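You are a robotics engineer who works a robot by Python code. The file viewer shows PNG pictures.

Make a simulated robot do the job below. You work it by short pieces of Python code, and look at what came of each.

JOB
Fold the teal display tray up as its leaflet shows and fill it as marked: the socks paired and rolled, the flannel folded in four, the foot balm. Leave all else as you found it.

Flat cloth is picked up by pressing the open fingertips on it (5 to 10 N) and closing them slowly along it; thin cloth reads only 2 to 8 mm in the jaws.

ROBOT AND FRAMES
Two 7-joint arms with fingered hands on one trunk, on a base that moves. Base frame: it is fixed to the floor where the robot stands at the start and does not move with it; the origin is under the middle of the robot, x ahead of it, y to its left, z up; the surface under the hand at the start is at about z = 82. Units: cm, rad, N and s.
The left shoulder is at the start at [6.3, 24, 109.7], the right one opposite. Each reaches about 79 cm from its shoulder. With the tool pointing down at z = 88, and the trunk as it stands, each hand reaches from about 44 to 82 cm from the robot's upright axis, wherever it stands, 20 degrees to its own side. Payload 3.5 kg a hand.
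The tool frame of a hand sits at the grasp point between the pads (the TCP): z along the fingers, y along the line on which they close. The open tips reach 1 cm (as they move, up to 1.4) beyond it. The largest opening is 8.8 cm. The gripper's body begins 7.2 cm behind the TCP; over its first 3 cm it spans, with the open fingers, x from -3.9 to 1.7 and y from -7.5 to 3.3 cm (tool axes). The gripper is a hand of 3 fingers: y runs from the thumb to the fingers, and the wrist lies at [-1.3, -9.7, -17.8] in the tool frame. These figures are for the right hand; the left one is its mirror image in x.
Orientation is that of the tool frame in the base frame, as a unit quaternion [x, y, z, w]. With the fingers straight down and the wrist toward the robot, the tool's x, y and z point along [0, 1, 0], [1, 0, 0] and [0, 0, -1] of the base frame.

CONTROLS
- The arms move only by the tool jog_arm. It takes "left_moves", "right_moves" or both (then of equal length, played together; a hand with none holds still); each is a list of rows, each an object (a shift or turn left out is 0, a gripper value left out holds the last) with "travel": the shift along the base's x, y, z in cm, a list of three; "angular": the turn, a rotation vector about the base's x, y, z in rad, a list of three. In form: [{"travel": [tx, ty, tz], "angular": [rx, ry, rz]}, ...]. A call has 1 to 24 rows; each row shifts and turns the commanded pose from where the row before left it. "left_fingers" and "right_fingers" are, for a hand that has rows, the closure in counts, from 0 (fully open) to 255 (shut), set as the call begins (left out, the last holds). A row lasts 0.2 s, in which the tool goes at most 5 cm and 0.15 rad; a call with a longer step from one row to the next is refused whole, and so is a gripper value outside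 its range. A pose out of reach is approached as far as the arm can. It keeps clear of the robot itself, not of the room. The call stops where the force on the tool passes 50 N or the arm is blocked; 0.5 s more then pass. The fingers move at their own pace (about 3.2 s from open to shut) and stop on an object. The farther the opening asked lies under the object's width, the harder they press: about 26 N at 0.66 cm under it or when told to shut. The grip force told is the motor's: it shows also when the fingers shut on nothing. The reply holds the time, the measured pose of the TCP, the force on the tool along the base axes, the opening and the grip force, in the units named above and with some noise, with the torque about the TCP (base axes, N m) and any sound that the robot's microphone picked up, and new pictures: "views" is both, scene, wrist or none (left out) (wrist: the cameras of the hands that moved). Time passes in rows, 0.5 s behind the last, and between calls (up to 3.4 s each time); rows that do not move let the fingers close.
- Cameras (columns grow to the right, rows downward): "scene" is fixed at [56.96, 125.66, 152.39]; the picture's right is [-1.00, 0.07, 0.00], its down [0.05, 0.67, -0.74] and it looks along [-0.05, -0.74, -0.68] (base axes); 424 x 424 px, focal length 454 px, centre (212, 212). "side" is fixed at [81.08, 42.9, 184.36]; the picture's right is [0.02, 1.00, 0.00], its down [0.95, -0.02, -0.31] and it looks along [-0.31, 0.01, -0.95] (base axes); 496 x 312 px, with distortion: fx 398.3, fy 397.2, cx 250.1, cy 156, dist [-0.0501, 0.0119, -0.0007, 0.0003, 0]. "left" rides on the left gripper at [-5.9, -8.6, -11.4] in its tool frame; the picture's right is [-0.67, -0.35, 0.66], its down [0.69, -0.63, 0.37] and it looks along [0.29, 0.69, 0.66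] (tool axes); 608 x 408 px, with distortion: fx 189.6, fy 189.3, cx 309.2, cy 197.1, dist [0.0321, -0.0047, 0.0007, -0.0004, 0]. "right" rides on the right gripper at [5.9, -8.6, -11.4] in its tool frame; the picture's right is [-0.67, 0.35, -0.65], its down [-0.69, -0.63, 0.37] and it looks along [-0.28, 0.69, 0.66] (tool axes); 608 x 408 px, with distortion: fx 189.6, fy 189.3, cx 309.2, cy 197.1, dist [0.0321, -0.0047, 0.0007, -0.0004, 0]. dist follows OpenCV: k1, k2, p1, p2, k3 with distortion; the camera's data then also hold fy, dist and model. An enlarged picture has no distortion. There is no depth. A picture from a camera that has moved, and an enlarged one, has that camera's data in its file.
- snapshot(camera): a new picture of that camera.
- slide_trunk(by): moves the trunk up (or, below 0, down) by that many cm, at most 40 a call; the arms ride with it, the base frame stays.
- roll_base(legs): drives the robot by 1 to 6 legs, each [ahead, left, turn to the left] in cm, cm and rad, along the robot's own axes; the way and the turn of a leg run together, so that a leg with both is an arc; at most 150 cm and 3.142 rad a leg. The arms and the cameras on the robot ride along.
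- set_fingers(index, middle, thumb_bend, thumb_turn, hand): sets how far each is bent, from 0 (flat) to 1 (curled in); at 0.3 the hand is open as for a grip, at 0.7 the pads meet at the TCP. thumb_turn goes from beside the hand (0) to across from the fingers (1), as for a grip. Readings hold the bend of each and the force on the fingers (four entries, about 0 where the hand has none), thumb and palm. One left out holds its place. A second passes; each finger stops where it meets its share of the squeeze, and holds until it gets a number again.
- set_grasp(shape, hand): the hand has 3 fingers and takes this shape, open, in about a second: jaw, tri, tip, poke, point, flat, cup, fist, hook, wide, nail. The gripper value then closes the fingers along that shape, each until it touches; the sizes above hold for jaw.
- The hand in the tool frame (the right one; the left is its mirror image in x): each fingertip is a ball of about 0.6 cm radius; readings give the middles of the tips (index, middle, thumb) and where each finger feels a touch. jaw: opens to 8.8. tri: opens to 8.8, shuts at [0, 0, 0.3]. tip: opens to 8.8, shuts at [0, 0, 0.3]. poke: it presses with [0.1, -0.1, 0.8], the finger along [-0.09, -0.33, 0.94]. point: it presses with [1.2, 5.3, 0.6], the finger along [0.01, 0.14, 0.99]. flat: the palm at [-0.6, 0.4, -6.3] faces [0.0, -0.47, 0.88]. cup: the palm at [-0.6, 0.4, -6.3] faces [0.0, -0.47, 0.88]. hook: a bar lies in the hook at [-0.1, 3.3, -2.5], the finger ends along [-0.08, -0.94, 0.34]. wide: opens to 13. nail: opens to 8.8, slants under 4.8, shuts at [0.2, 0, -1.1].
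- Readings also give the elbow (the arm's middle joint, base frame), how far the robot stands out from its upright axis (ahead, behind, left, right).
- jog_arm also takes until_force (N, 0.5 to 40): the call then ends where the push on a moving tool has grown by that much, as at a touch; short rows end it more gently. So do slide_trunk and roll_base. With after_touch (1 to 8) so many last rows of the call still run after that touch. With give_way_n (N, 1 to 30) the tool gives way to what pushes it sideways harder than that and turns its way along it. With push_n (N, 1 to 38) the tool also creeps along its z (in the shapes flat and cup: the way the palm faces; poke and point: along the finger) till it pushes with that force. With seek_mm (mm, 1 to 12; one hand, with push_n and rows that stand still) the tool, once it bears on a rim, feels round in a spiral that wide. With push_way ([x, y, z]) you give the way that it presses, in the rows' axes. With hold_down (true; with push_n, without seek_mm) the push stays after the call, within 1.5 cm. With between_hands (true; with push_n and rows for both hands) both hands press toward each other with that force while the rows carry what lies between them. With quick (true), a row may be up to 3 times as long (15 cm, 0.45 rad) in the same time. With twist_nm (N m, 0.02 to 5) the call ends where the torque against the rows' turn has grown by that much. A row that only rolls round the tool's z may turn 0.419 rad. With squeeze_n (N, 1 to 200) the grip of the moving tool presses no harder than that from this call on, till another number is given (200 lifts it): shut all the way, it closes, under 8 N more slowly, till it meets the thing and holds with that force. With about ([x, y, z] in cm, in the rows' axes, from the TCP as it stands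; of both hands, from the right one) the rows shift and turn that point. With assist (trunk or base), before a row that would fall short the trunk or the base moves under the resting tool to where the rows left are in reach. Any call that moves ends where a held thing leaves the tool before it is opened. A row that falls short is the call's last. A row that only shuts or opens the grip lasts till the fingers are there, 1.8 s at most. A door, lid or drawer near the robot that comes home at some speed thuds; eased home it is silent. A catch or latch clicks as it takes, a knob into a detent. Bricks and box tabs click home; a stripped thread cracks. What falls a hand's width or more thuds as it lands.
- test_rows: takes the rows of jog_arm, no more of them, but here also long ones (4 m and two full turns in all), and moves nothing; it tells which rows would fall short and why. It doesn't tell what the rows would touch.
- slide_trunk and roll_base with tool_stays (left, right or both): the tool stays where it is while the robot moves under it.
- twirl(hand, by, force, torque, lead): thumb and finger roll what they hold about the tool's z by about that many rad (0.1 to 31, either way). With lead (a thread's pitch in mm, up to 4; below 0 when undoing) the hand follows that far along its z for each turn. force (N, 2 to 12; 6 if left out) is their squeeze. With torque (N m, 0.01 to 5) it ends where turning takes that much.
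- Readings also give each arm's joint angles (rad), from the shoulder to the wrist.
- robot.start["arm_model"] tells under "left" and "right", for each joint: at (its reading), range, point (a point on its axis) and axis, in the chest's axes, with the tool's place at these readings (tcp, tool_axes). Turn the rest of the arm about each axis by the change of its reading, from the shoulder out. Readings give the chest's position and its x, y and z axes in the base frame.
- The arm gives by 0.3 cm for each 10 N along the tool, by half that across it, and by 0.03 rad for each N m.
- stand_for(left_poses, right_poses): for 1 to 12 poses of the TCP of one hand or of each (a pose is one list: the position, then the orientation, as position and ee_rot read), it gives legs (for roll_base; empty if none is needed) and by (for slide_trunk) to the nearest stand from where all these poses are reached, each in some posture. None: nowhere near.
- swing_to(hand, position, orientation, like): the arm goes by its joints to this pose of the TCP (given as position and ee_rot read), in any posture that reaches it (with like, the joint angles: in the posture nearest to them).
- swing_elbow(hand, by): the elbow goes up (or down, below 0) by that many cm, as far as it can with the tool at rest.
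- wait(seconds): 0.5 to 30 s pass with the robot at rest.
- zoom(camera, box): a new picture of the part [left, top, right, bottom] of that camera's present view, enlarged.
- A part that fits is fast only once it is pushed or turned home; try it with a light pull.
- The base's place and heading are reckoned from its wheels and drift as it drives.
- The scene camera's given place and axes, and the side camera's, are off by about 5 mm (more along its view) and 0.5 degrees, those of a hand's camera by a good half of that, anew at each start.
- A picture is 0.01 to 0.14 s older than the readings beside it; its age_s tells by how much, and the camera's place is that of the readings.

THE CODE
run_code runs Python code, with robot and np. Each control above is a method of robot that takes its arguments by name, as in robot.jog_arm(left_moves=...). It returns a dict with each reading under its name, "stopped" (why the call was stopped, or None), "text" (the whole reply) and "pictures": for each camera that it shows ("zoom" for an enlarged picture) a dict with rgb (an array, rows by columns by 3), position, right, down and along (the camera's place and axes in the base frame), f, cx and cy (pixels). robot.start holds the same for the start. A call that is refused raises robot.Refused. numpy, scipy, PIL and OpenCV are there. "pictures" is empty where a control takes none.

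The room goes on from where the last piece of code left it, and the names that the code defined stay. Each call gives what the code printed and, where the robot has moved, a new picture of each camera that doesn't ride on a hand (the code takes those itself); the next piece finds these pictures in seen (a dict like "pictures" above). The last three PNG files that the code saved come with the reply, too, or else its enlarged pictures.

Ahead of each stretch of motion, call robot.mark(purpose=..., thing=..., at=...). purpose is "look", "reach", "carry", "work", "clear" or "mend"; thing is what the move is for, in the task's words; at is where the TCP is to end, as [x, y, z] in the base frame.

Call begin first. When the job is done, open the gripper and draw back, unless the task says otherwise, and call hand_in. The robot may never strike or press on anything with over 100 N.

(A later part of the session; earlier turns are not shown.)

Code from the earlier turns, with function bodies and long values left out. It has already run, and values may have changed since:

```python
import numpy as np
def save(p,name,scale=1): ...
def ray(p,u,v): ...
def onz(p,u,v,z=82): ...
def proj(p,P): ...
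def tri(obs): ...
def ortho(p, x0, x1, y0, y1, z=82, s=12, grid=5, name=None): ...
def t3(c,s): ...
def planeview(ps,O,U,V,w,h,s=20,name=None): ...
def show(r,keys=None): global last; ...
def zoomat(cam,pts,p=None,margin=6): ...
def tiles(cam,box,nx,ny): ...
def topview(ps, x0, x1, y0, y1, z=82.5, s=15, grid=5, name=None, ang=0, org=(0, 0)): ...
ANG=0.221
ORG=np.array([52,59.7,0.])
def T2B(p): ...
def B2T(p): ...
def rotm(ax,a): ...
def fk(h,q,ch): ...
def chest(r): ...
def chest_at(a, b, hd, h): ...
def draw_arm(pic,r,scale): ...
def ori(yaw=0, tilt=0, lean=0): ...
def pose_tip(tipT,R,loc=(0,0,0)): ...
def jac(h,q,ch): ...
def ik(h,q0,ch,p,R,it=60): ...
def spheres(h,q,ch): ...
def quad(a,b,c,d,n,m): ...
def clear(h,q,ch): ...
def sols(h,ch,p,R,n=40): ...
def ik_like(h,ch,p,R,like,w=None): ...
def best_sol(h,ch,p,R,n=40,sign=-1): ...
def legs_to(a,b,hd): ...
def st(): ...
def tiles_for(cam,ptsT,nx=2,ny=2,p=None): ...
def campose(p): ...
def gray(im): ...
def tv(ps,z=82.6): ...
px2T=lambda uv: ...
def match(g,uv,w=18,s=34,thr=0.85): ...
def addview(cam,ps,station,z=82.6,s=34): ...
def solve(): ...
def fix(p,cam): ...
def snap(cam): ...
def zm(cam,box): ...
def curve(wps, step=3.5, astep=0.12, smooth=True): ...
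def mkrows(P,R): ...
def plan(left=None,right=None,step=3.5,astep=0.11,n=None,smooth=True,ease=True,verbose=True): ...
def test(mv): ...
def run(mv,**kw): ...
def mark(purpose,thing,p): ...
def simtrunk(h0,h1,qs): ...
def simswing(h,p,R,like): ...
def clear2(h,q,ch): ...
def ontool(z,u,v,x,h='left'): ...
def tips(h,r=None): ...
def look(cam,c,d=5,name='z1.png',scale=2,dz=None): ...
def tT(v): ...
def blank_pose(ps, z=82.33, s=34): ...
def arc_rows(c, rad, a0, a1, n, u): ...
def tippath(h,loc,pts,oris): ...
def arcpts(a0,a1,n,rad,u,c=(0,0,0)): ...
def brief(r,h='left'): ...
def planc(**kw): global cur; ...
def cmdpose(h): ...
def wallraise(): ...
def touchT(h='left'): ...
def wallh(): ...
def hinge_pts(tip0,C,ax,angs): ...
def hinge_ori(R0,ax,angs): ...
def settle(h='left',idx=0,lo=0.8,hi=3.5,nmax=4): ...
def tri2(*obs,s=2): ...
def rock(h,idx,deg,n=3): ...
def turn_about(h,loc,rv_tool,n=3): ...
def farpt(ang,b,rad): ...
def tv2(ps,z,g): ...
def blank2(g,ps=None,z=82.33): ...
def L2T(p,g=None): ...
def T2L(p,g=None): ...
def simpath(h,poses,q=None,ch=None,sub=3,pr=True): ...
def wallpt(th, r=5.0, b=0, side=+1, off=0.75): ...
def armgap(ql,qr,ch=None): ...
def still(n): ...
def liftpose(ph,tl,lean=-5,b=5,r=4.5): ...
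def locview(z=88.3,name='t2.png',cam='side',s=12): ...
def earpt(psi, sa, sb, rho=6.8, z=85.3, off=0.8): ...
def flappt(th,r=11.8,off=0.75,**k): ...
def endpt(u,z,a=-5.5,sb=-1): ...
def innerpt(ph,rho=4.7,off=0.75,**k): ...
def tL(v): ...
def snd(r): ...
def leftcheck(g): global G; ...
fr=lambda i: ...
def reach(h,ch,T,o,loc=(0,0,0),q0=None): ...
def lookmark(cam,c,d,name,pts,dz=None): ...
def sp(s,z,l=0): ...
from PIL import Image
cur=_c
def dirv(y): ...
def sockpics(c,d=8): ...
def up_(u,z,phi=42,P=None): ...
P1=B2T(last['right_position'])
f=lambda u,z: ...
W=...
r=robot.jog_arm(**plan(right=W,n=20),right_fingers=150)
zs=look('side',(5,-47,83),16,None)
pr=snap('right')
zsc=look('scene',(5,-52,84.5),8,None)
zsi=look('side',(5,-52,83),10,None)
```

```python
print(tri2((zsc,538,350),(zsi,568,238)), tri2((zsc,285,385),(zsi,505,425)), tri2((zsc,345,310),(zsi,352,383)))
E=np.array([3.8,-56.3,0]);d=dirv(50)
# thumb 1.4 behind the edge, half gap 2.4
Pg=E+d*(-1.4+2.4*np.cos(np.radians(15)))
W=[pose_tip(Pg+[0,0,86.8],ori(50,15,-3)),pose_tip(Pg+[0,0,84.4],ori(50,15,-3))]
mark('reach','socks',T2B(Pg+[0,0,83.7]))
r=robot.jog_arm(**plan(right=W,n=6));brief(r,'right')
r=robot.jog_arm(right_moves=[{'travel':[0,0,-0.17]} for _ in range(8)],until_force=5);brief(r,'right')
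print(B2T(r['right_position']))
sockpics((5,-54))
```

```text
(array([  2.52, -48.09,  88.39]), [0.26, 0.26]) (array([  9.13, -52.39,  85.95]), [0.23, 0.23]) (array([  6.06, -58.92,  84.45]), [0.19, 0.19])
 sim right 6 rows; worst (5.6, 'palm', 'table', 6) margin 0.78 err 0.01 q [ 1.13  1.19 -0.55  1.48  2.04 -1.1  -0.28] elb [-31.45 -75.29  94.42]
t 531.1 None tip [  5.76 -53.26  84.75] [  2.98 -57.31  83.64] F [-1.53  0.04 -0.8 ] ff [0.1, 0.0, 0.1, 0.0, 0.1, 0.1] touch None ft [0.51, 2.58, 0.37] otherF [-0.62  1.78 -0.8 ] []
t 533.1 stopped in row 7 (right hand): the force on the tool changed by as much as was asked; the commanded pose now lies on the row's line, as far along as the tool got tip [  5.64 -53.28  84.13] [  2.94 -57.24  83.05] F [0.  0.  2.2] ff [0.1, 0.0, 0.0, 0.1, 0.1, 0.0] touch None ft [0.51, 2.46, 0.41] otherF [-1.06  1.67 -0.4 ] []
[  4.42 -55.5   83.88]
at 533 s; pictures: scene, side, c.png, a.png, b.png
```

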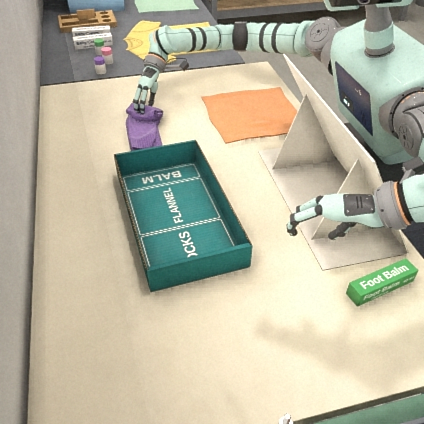

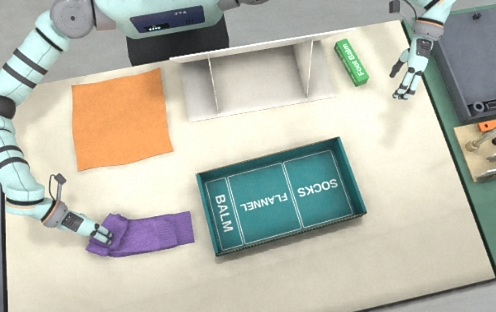

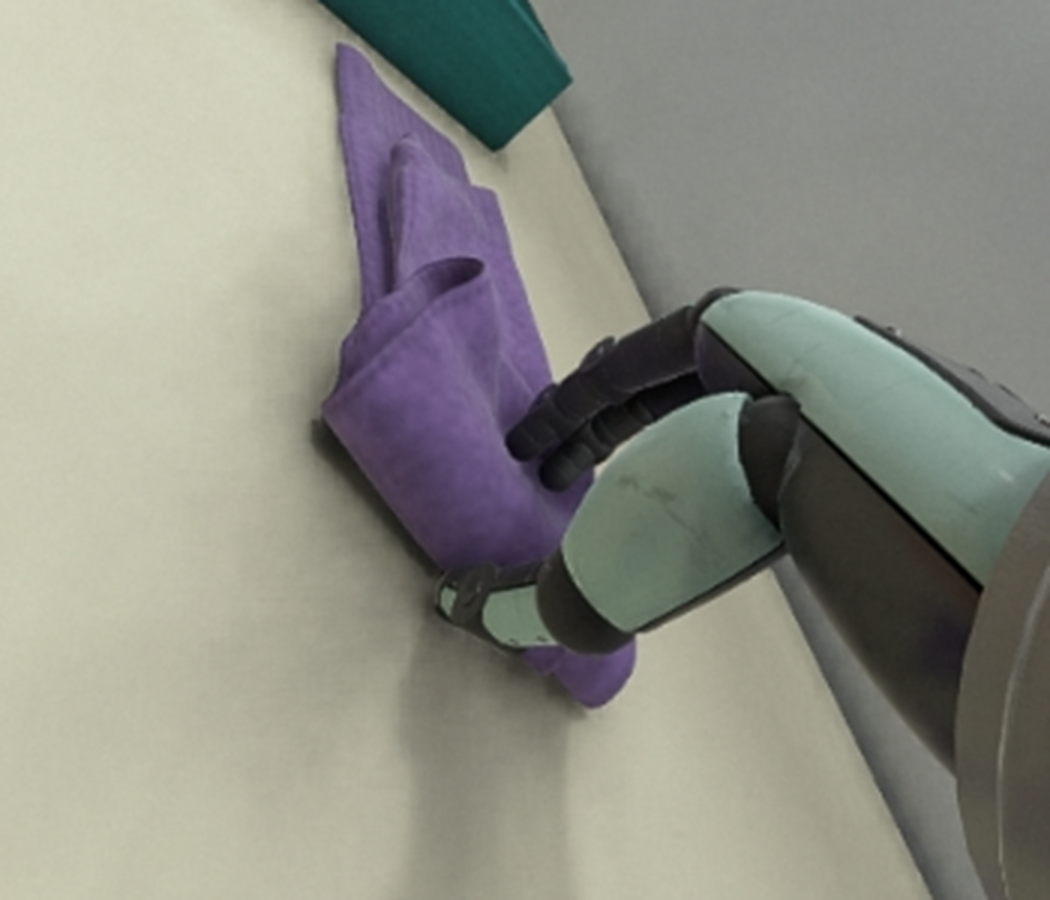

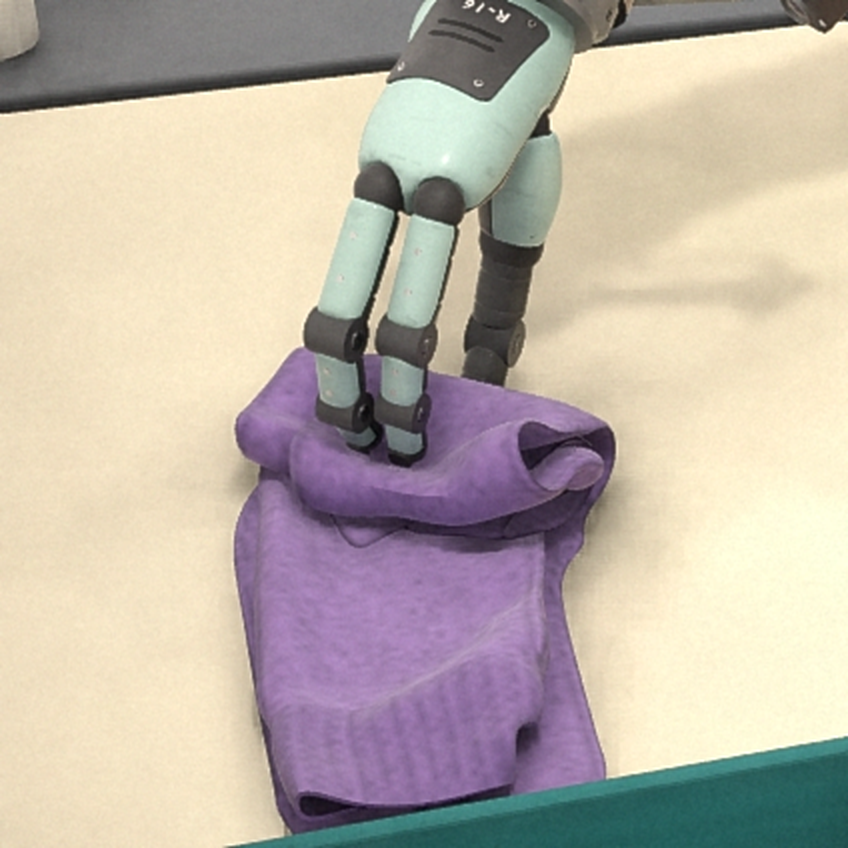

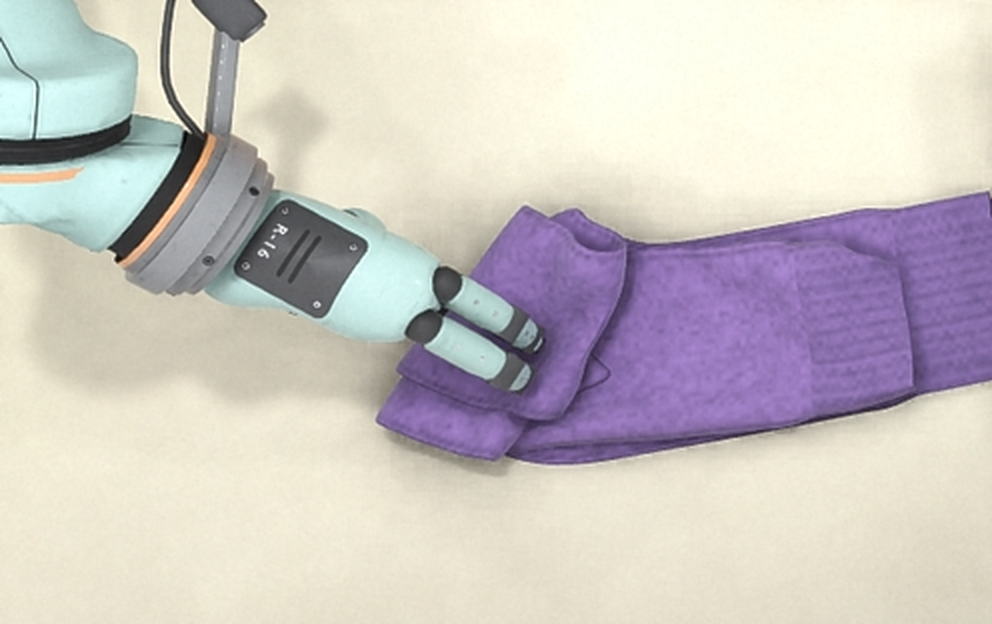

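```python
def scoop(yaw,t0,t1,lean,y0,n=7,h='right',yend=0.7):
    p,R,q=cur(h);ft=B2T(p+R@np.array([0,y0,0.4]))
    P=[];Rr=[]
    for i in range(n+1):
        y=max(yend,y0-0.26*i);Ri=ori(yaw,t0+(t1-t0)*i/n,lean)
        P.append(T2B(ft)-Ri@np.array([0,y,0.4]));Rr.append(Ri)
    print(reach(h,chest(last),B2T(P[-1]),(yaw,t1,lean)))
    return mkrows(np.array(P),np.array(Rr)),P[-1]
rows,pe=scoop(50,15,26,-3,2.46)
mark('work','socks',pe)
r=robot.jog_arm(right_moves=rows+still(3),right_fingers=255,push_n=5);brief(r,'right');print(B2T(r['right_position']),r['right_grip_width'])
sockpics((5,-54))
```

```text
(0.0, 0.86, 1.48, (1.9, 'upper', 'table'))
t 535.6 None tip [  5.45 -53.58  83.94] [  4.93 -54.99  83.33] F [-1.43 -0.91  4.  ] ff [0.0, 0.0, 0.0, 0.1, 0.0, 0.1] touch None ft [0.48, 0.38, 0.34] otherF [-0.86  1.63 -0.4 ] []
[  5.48 -54.26  84.1 ] 0.0
at 536 s; pictures: scene, side, c.png, a.png, b.png
```

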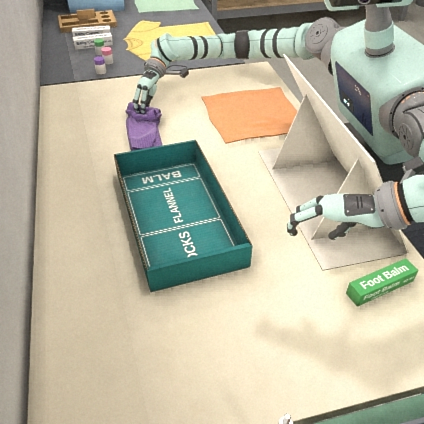

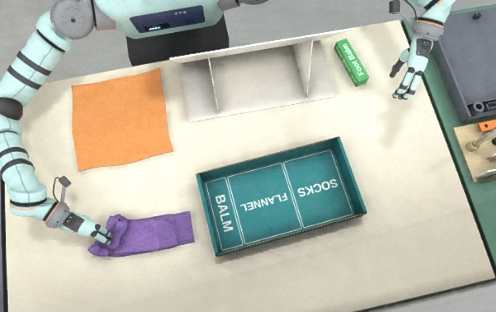

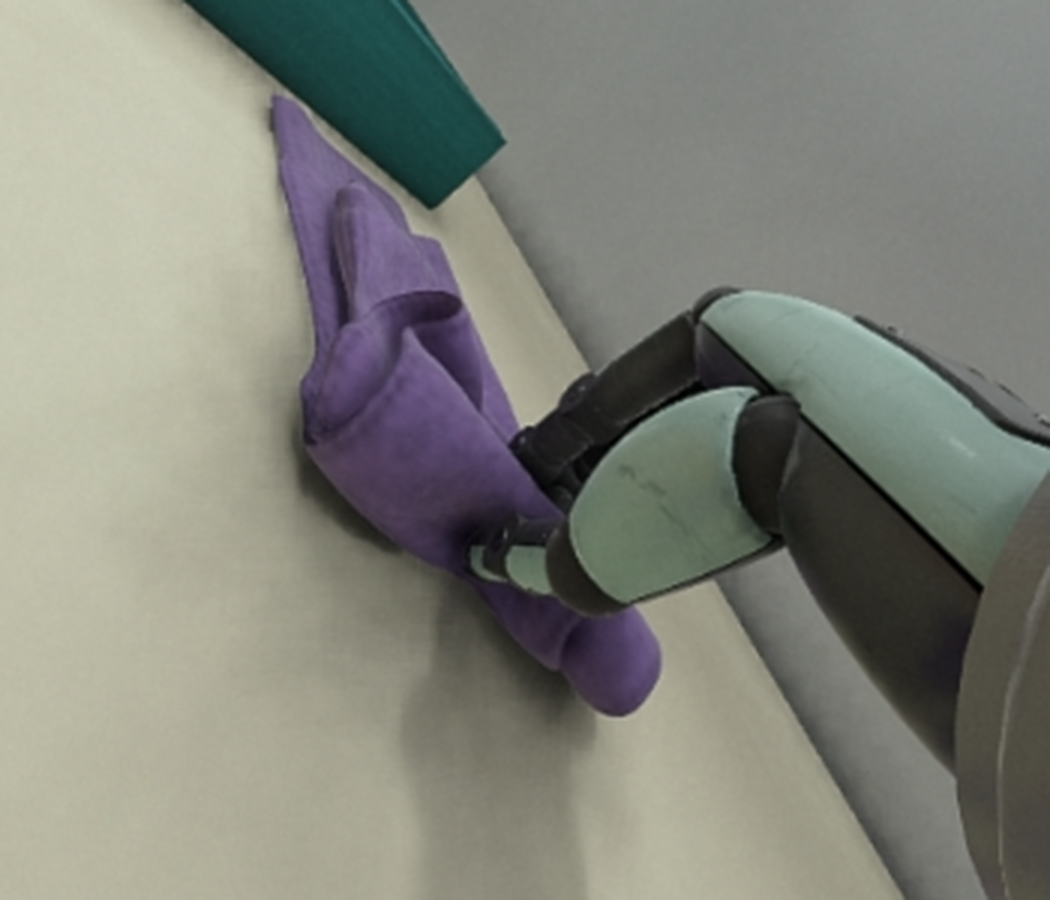

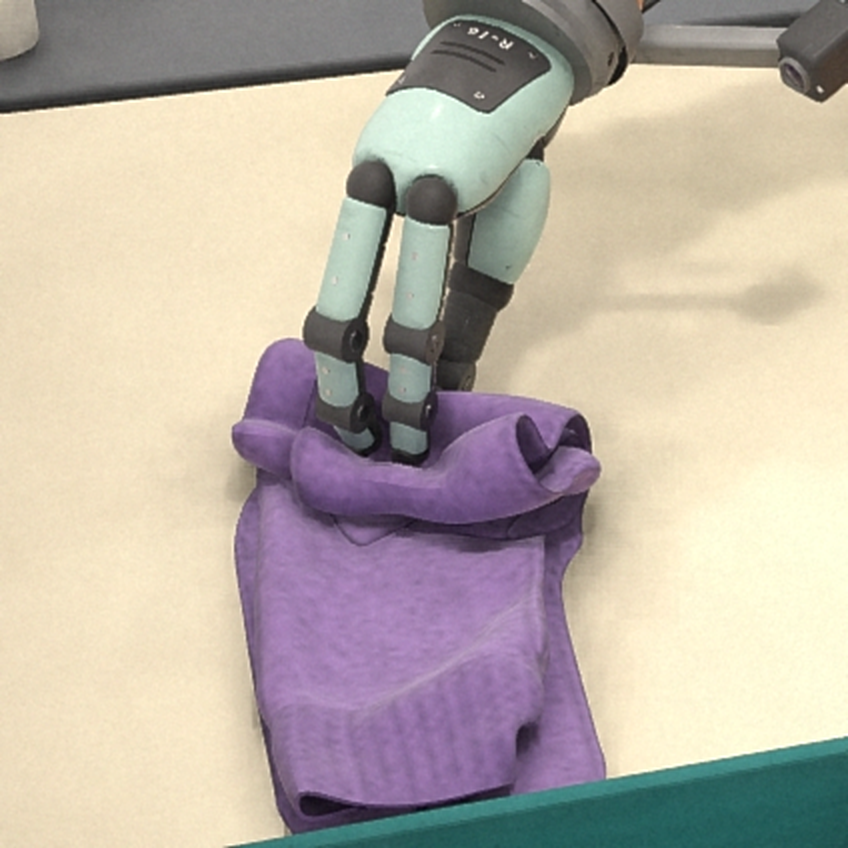

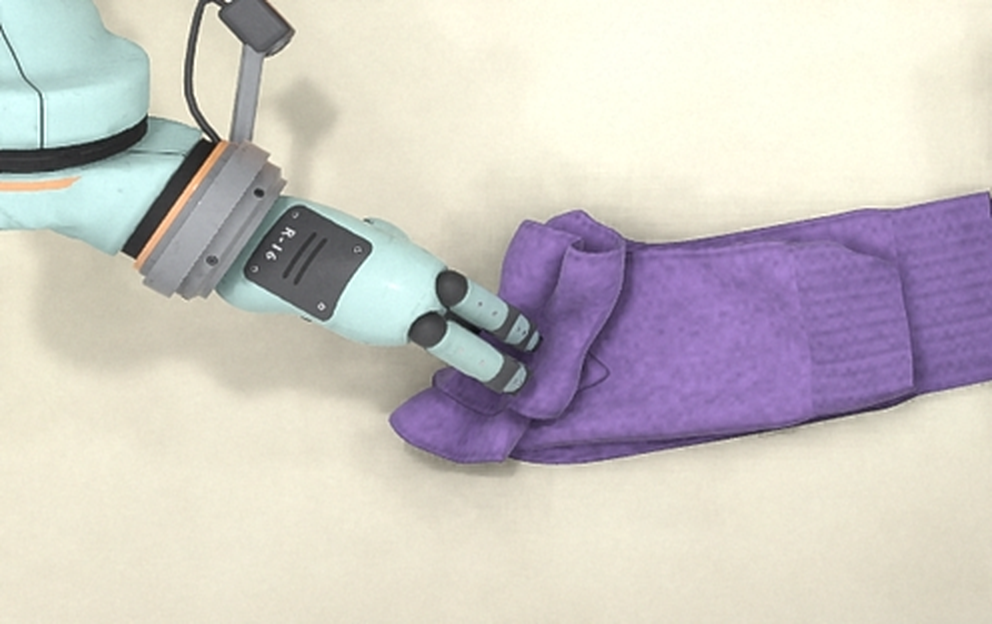

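```python
st()
P0=B2T(last['right_position']);P0[2]=0
W=[pose_tip(up_(0.6,85.9,65),ori(53,17,-4)),pose_tip(up_(2.2,87.8,68),ori(61,2,-7)),pose_tip(up_(4.4,88.6,72),ori(70,-14,-10))]
mark('work','socks',T2B(up_(9.5,86.2,78)))
r=robot.jog_arm(**plan(right=W,n=10));brief(r,'right');print(B2T(r['right_position']))
sockpics((6,-50))
```

```text
robot T [-61.16 -27.13] -0.038 trunk [-10.0, 35.5]
  left T [ -9.99  20.45 102.78] q [ 0.13  1.5   0.87  1.56  2.4  -1.61  0.35] elbT [-45.18  26.55  99.  ] (6.8, 'cam', 'stand')
  right T [  5.48 -54.26  84.1 ] q [ 1.01  1.11 -0.43  1.49  2.06 -0.95 -0.45] elbT [-32.46 -74.7   91.2 ] (3.3, 'upper', 'table')
 sim right 10 rows; worst (4.3, 'upper', 'table', 1) margin 0.77 err 0.00 q [ 1.67  0.91 -0.87  1.13  2.09 -1.74 -0.24] elb [-22.06 -65.51 101.04]
t 538.0 None tip [  6.65 -49.66  87.84] [  6.38 -51.3   88.31] F [-0.67  0.66 -3.2 ] ff [0.0, 0.0, 0.0, 0.1, 0.0, 0.0] touch None ft [0.48, 0.38, 0.34] otherF [-0.23  1.69 -0.1 ] []
[  6.95 -50.05  88.34]
at 539 s; pictures: scene, side, c.png, a.png, b.png
```

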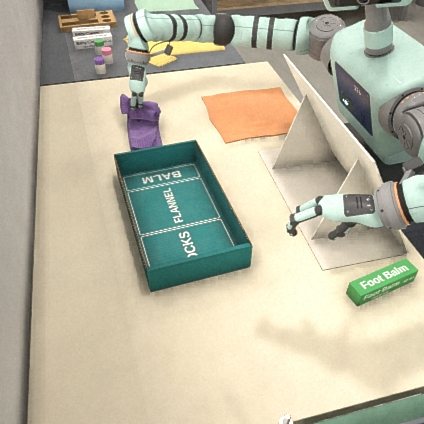

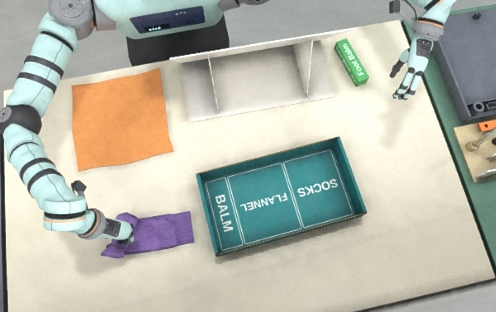

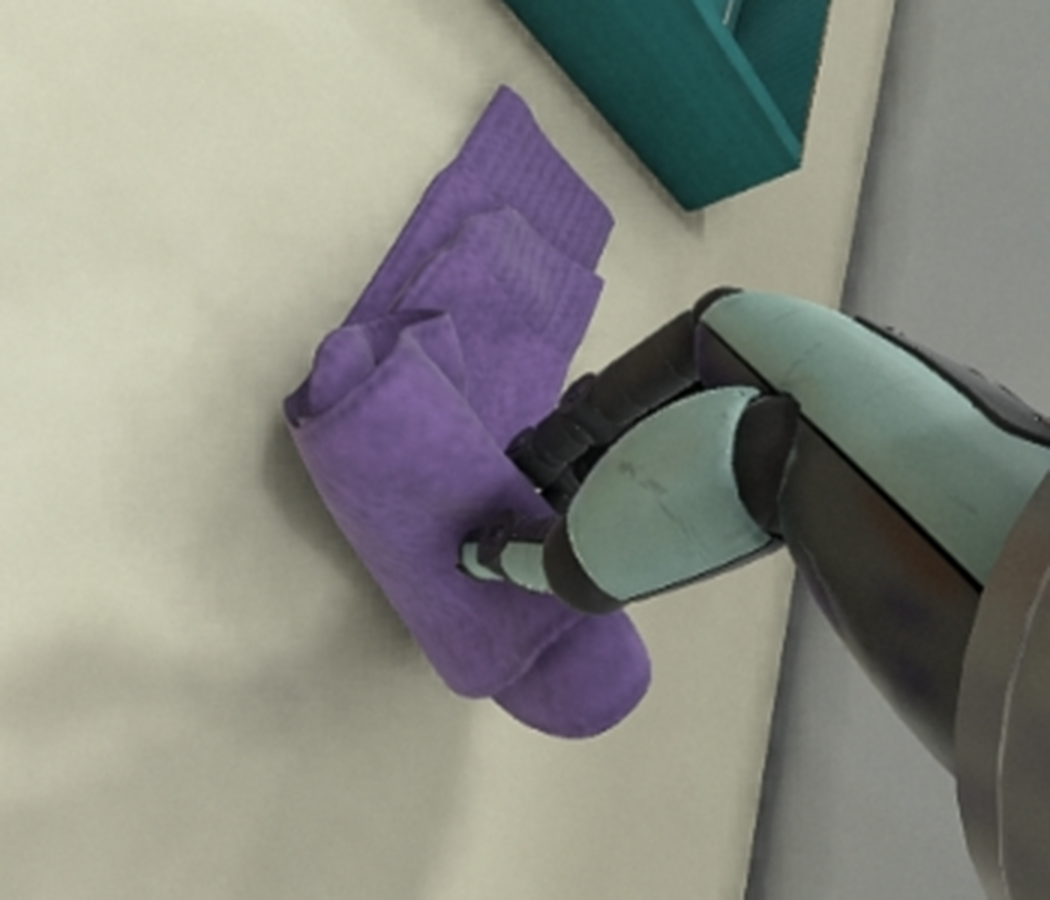

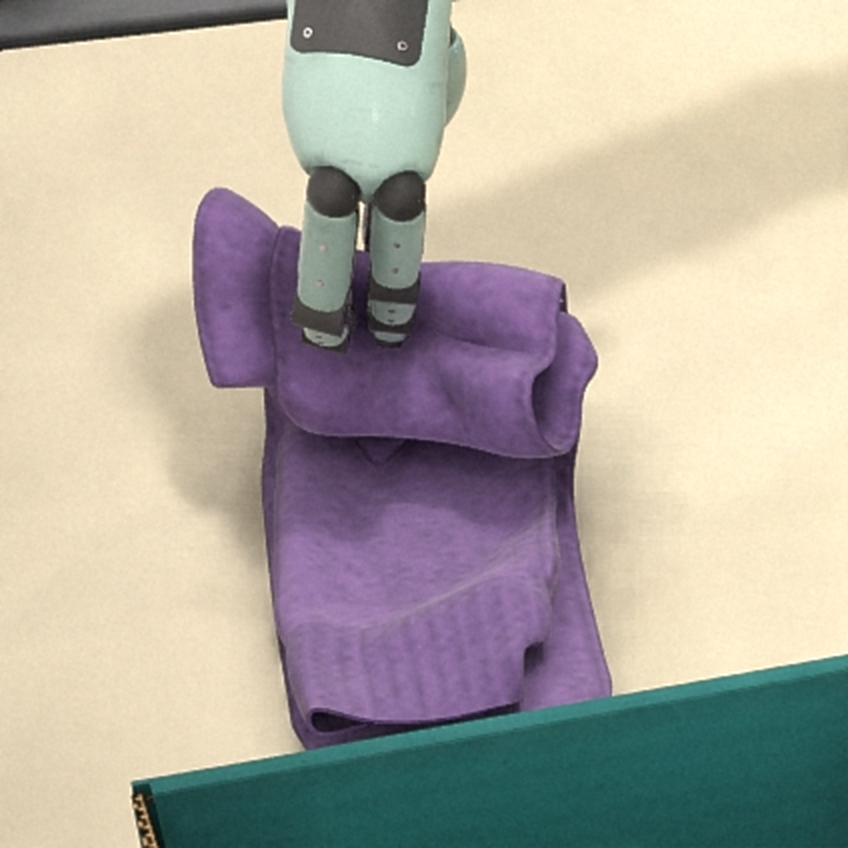

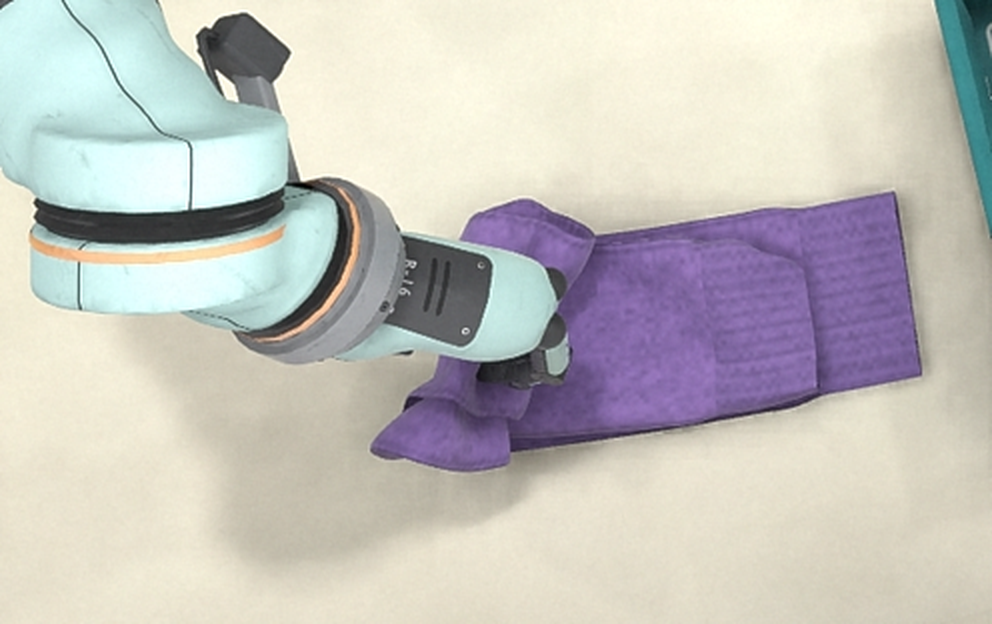

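```python
W=[pose_tip((7.2,-48.1,87.9),ori(80,-26,-12)),pose_tip((7.3,-46.2,87.0),ori(90,-36,-13)),pose_tip((7.3,-45.0,86.0),ori(95,-40,-13))]
mark('work','socks',W[-1][0])
r=robot.jog_arm(**plan(right=W,n=10));brief(r,'right');print(B2T(r['right_position']))
sockpics((7,-46))
```

```text
sim right 10 rows; worst (4.3, 'palm', 'table', 10) margin 0.78 err 0.01 q [ 1.79  0.66 -1.04  1.04  1.96 -1.99 -0.45] elb [-18.92 -57.61 101.38]
t 541.1 None tip [  6.93 -45.04  85.56] [  7.21 -46.3   86.58] F [ 0.45  1.54 -2.3 ] ff [0.0, 0.0, 0.0, 0.0, 0.0, 0.0] touch None ft [0.48, 0.24, 0.28] otherF [-0.16  1.57  0.  ] []
[  7.33 -44.94  86.01]
at 541 s; pictures: scene, side, c.png, a.png, b.png
```

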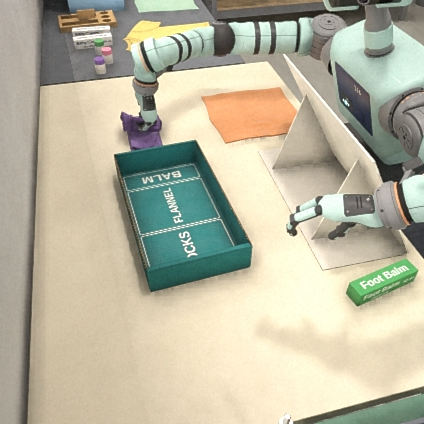

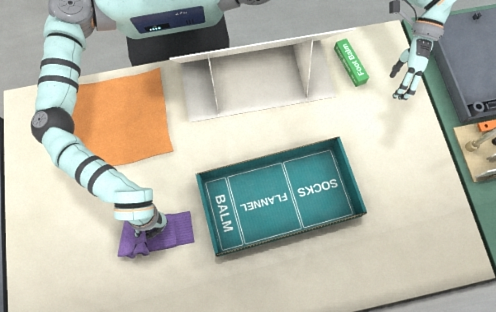

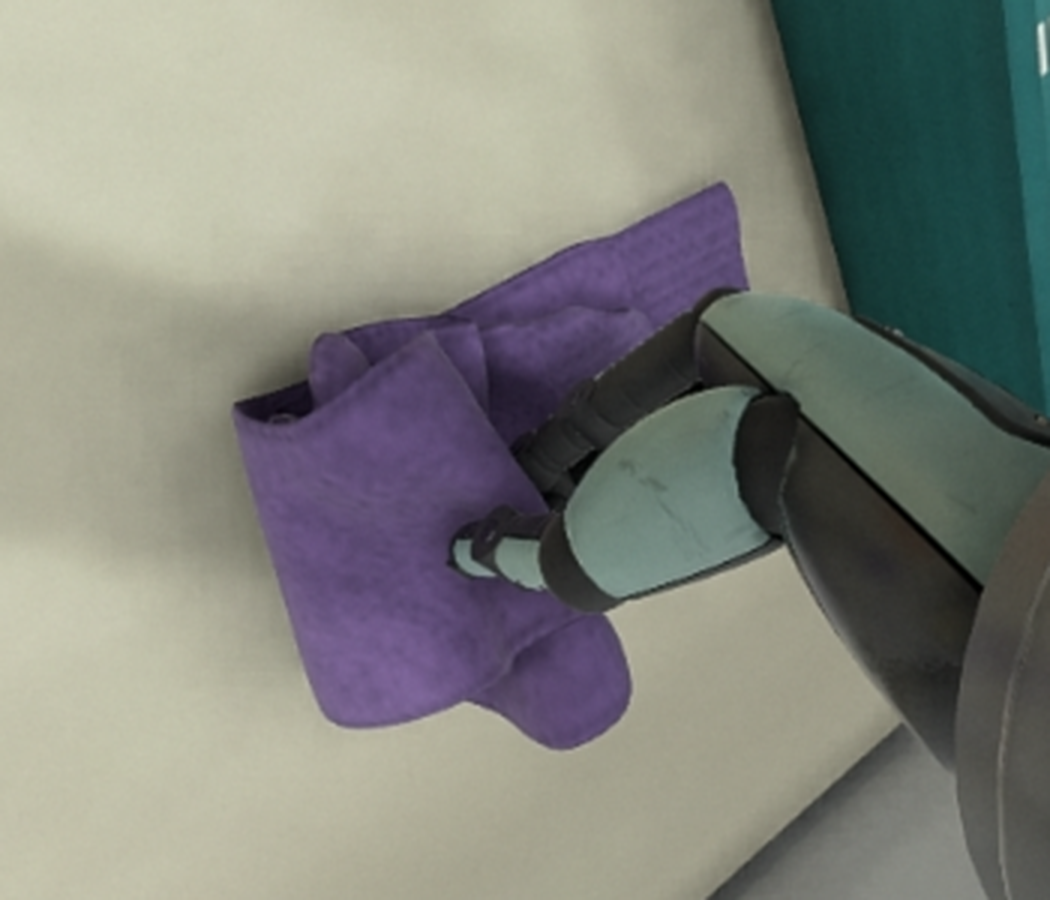

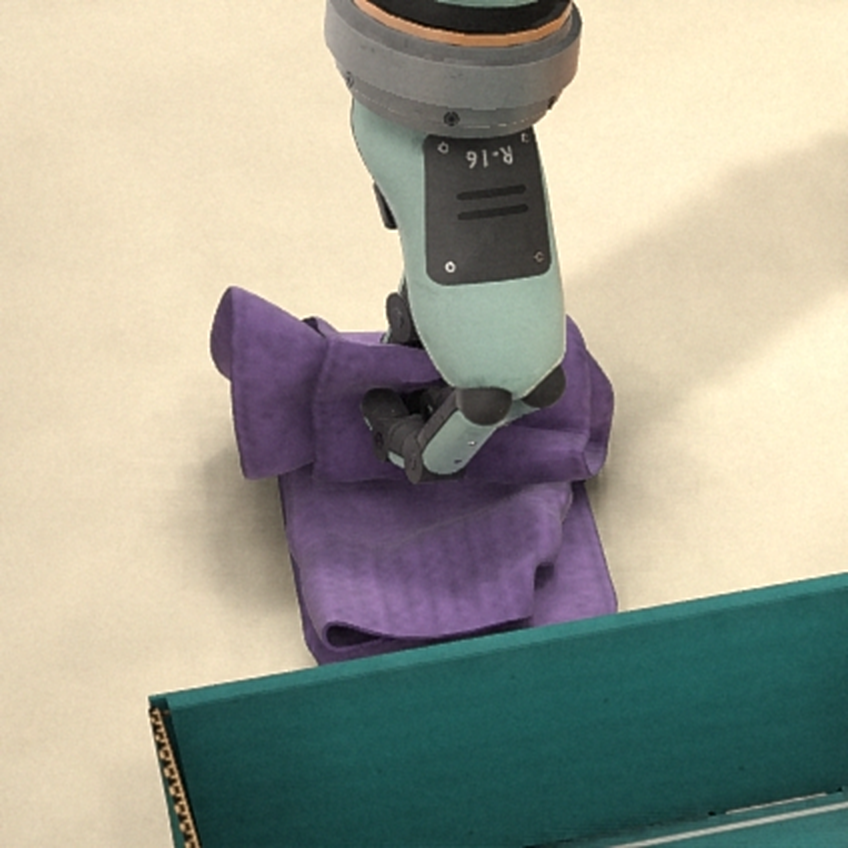

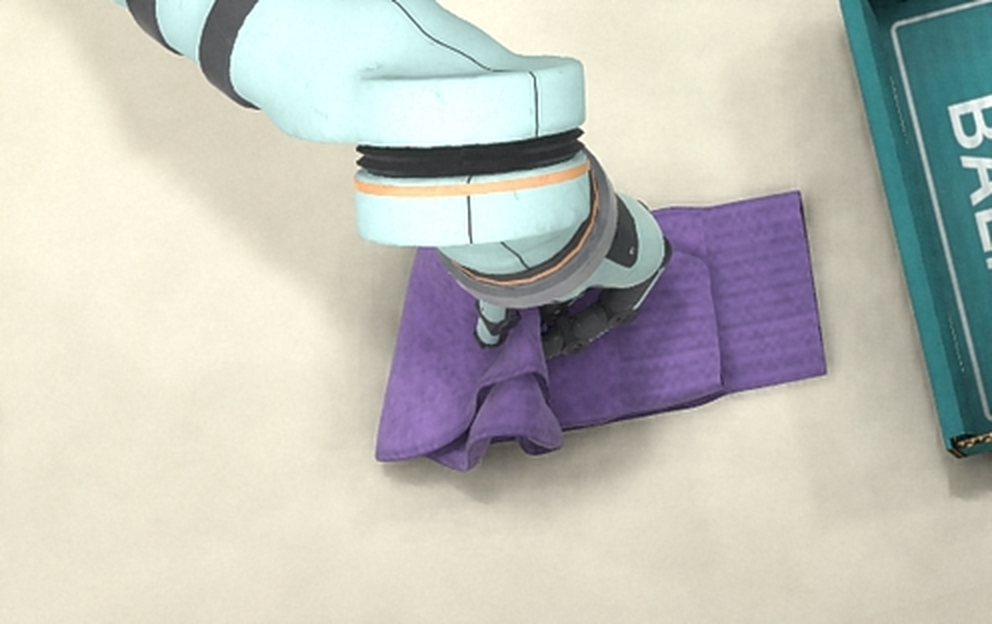

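```python
pr=snap('right')
topview([pr],-4,18,-58,-28,z=84,s=30,grid=2,name='b.png',ang=ANG,org=ORG)
zs=look('side',(7,-44,83),14,None)
topview([zs],-4,18,-58,-28,z=84,s=30,grid=2,name='a.png',ang=ANG,org=ORG)
z=robot.zoom(camera='right',box=[190,130,370,320])['pictures']['zoom']
Image.fromarray(z['rgb']).resize((z['rgb'].shape[1]*2,z['rgb'].shape[0]*2)).save('c.png')
```

```text
at 541 s; pictures: b.png, a.png, c.png
```

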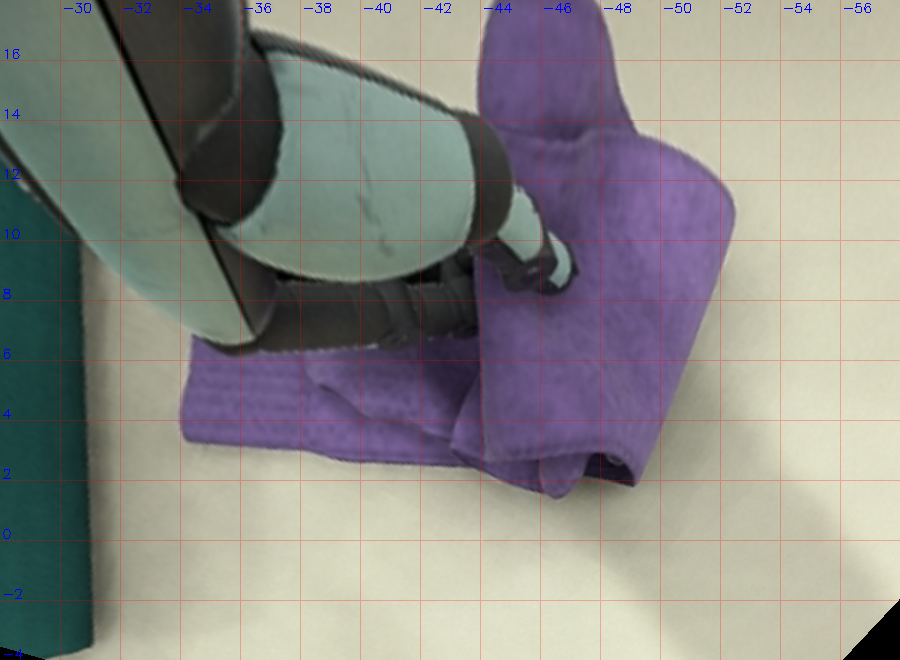

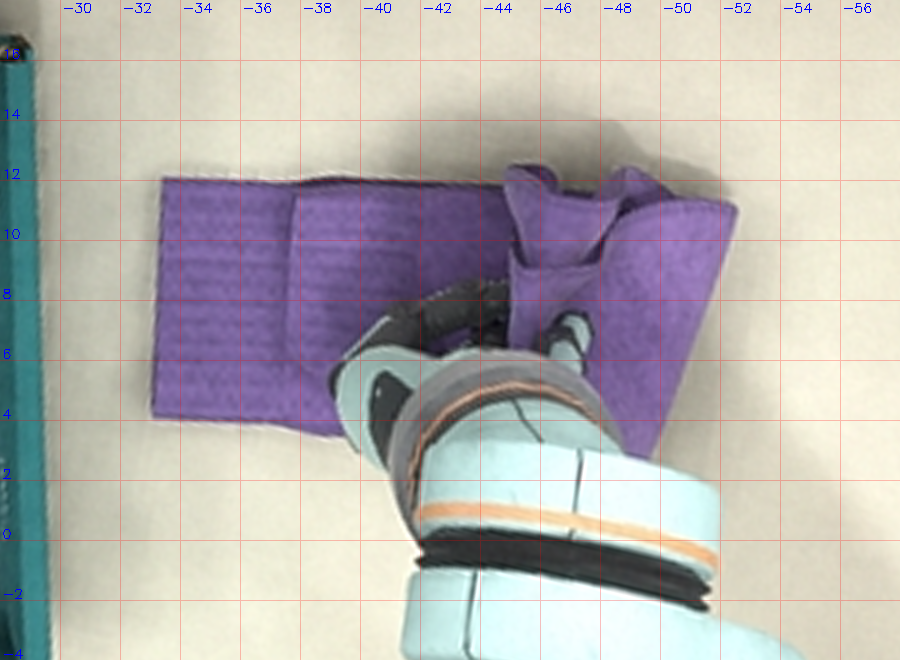

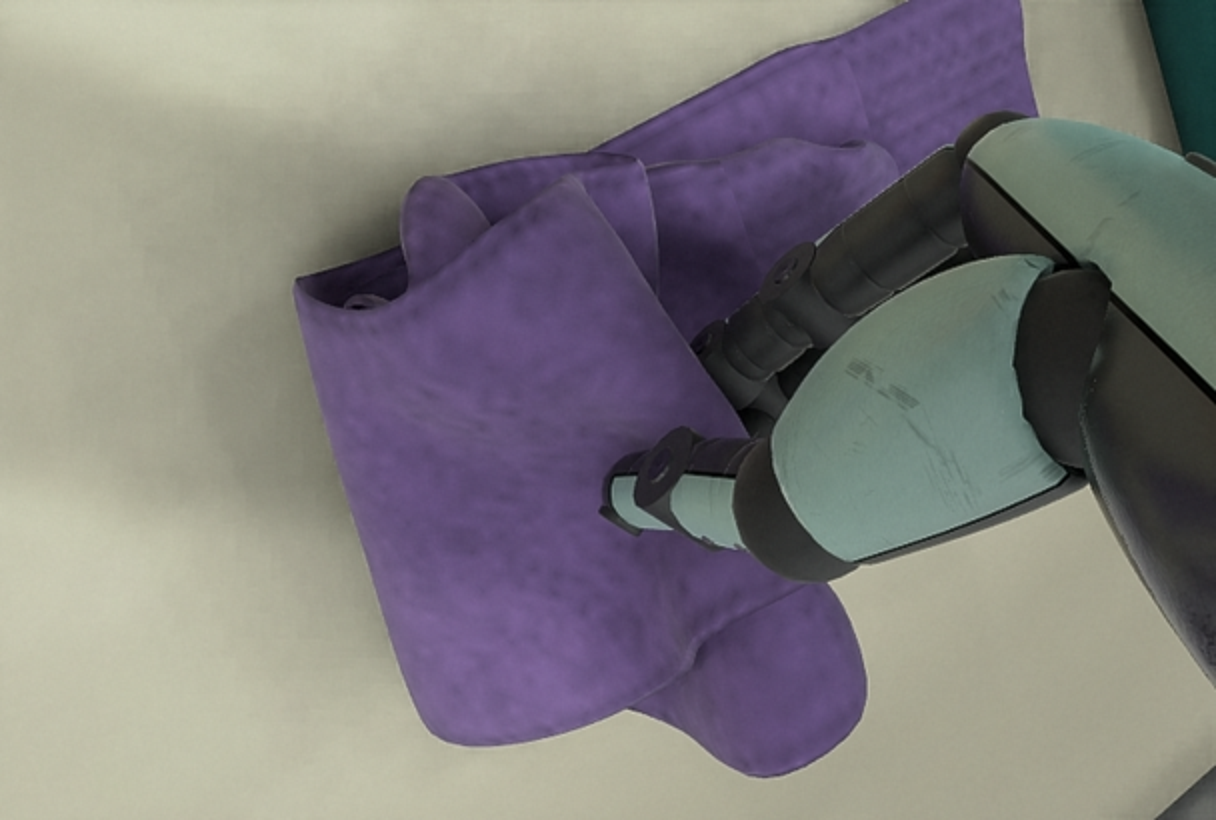

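```python
W=[pose_tip((7.3,-43.4,85.9),ori(96,-42,-13)),pose_tip((7.3,-42.0,85.7),ori(97,-43,-13))]
mark('work','socks',W[-1][0])
r=robot.jog_arm(**plan(right=W,n=6));brief(r,'right');print(B2T(r['right_position']))
sockpics((7,-43))
```

```text
sim right 6 rows; worst (3.7, 'palm', 'table', 6) margin 0.86 err 0.02 q [ 1.82  0.57 -1.07  1.    1.93 -2.   -0.44] elb [-18.42 -54.84 101.41]
t 542.7 None tip [  6.86 -42.18  85.25] [  7.16 -43.39  86.33] F [-1.33  0.91 -1.  ] ff [0.1, 0.0, 0.1, 0.0, 0.0, 0.0] touch None ft [0.48, 0.24, 0.28] otherF [-0.23  1.69  0.1 ] []
[  7.25 -42.05  85.69]
at 543 s; pictures: scene, side, c.png, a.png, b.png
```

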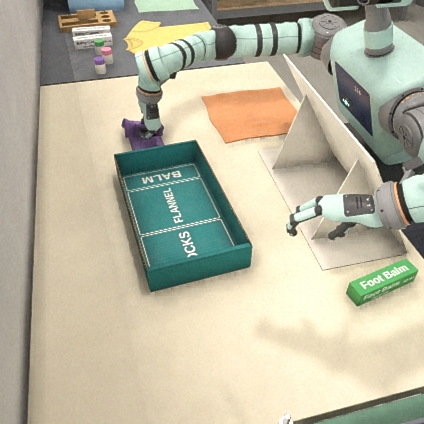

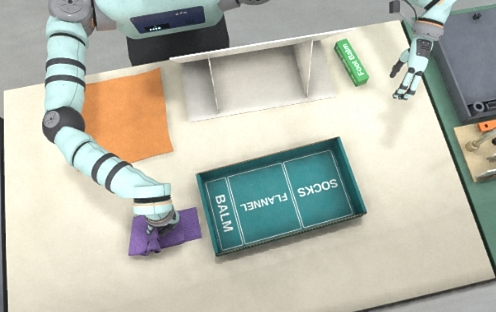

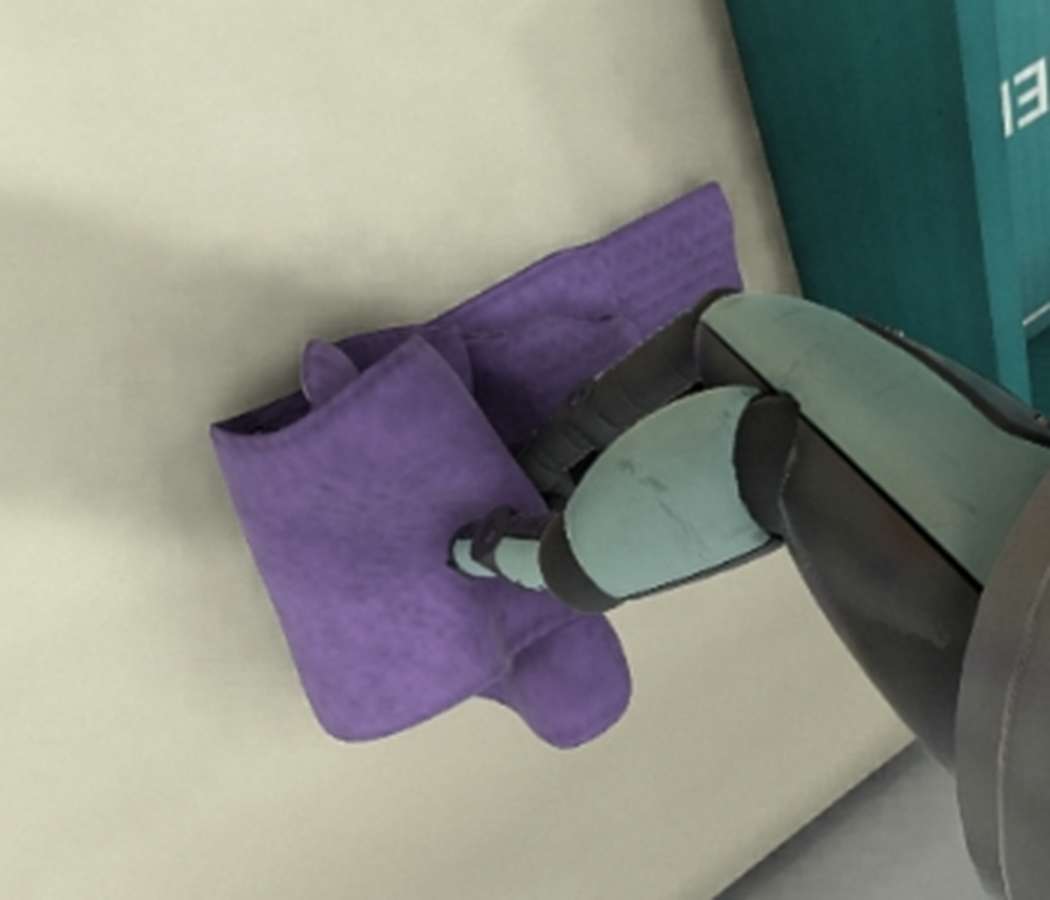

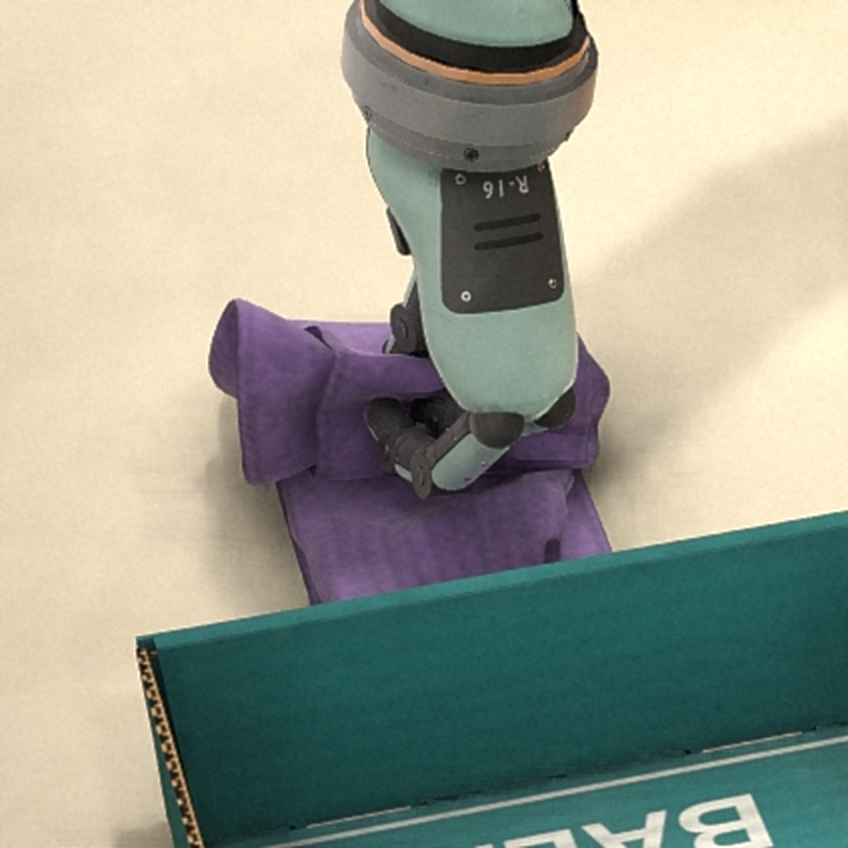

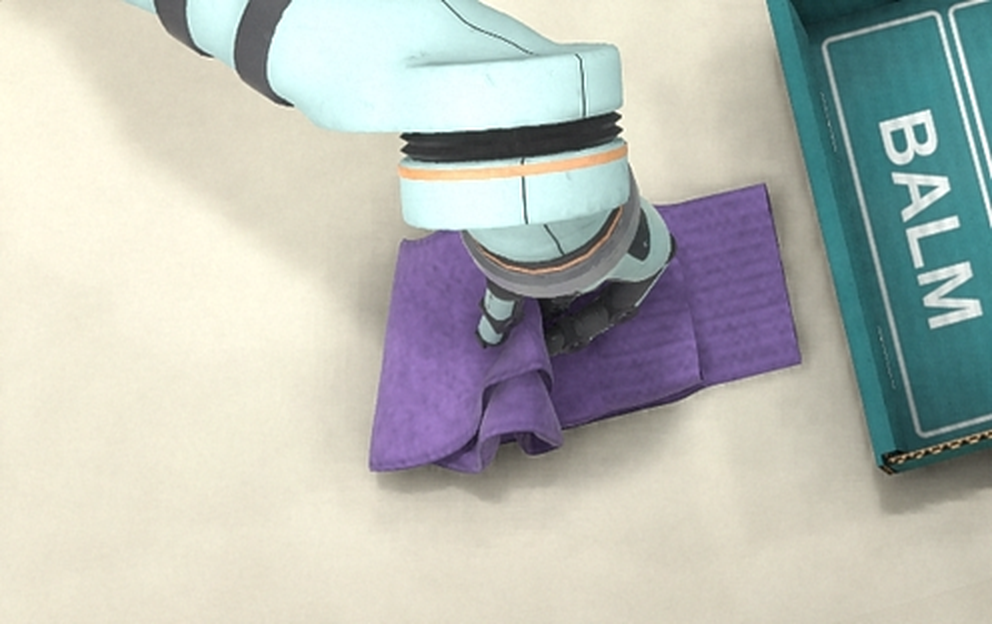

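```python
W=[pose_tip((7.3,-42.9,87.3),ori(96,-43,-13)),pose_tip((7.3,-45.5,88.0),ori(94,-43,-13)),pose_tip((7.3,-48.0,87.9),ori(92,-44,-13)),pose_tip((7.3,-48.0,86.8),ori(92,-45,-13)),pose_tip((7.3,-47.2,86.0),ori(92,-46,-13))]
mark('work','socks',W[-1][0])
r=robot.jog_arm(**plan(right=W,n=12));brief(r,'right');print(B2T(r['right_position']))
sockpics((7,-46))
```

```text
sim right 12 rows; worst (3.7, 'palm', 'table', 12) margin 0.80 err 0.01 q [ 1.8   0.67 -1.09  1.04  1.94 -2.05 -0.39] elb [-18.92 -57.61 101.63]
t 545.5 None tip [  6.87 -47.26  85.49] [  7.07 -48.42  86.65] F [-0.34  1.2  -2.2 ] ff [0.1, 0.1, 0.0, 0.1, 0.1, 0.1] touch None ft [0.48, 0.24, 0.28] otherF [-0.04  1.65  0.  ] []
[  7.26 -47.14  85.93]
at 546 s; pictures: scene, side, c.png, a.png, b.png
```

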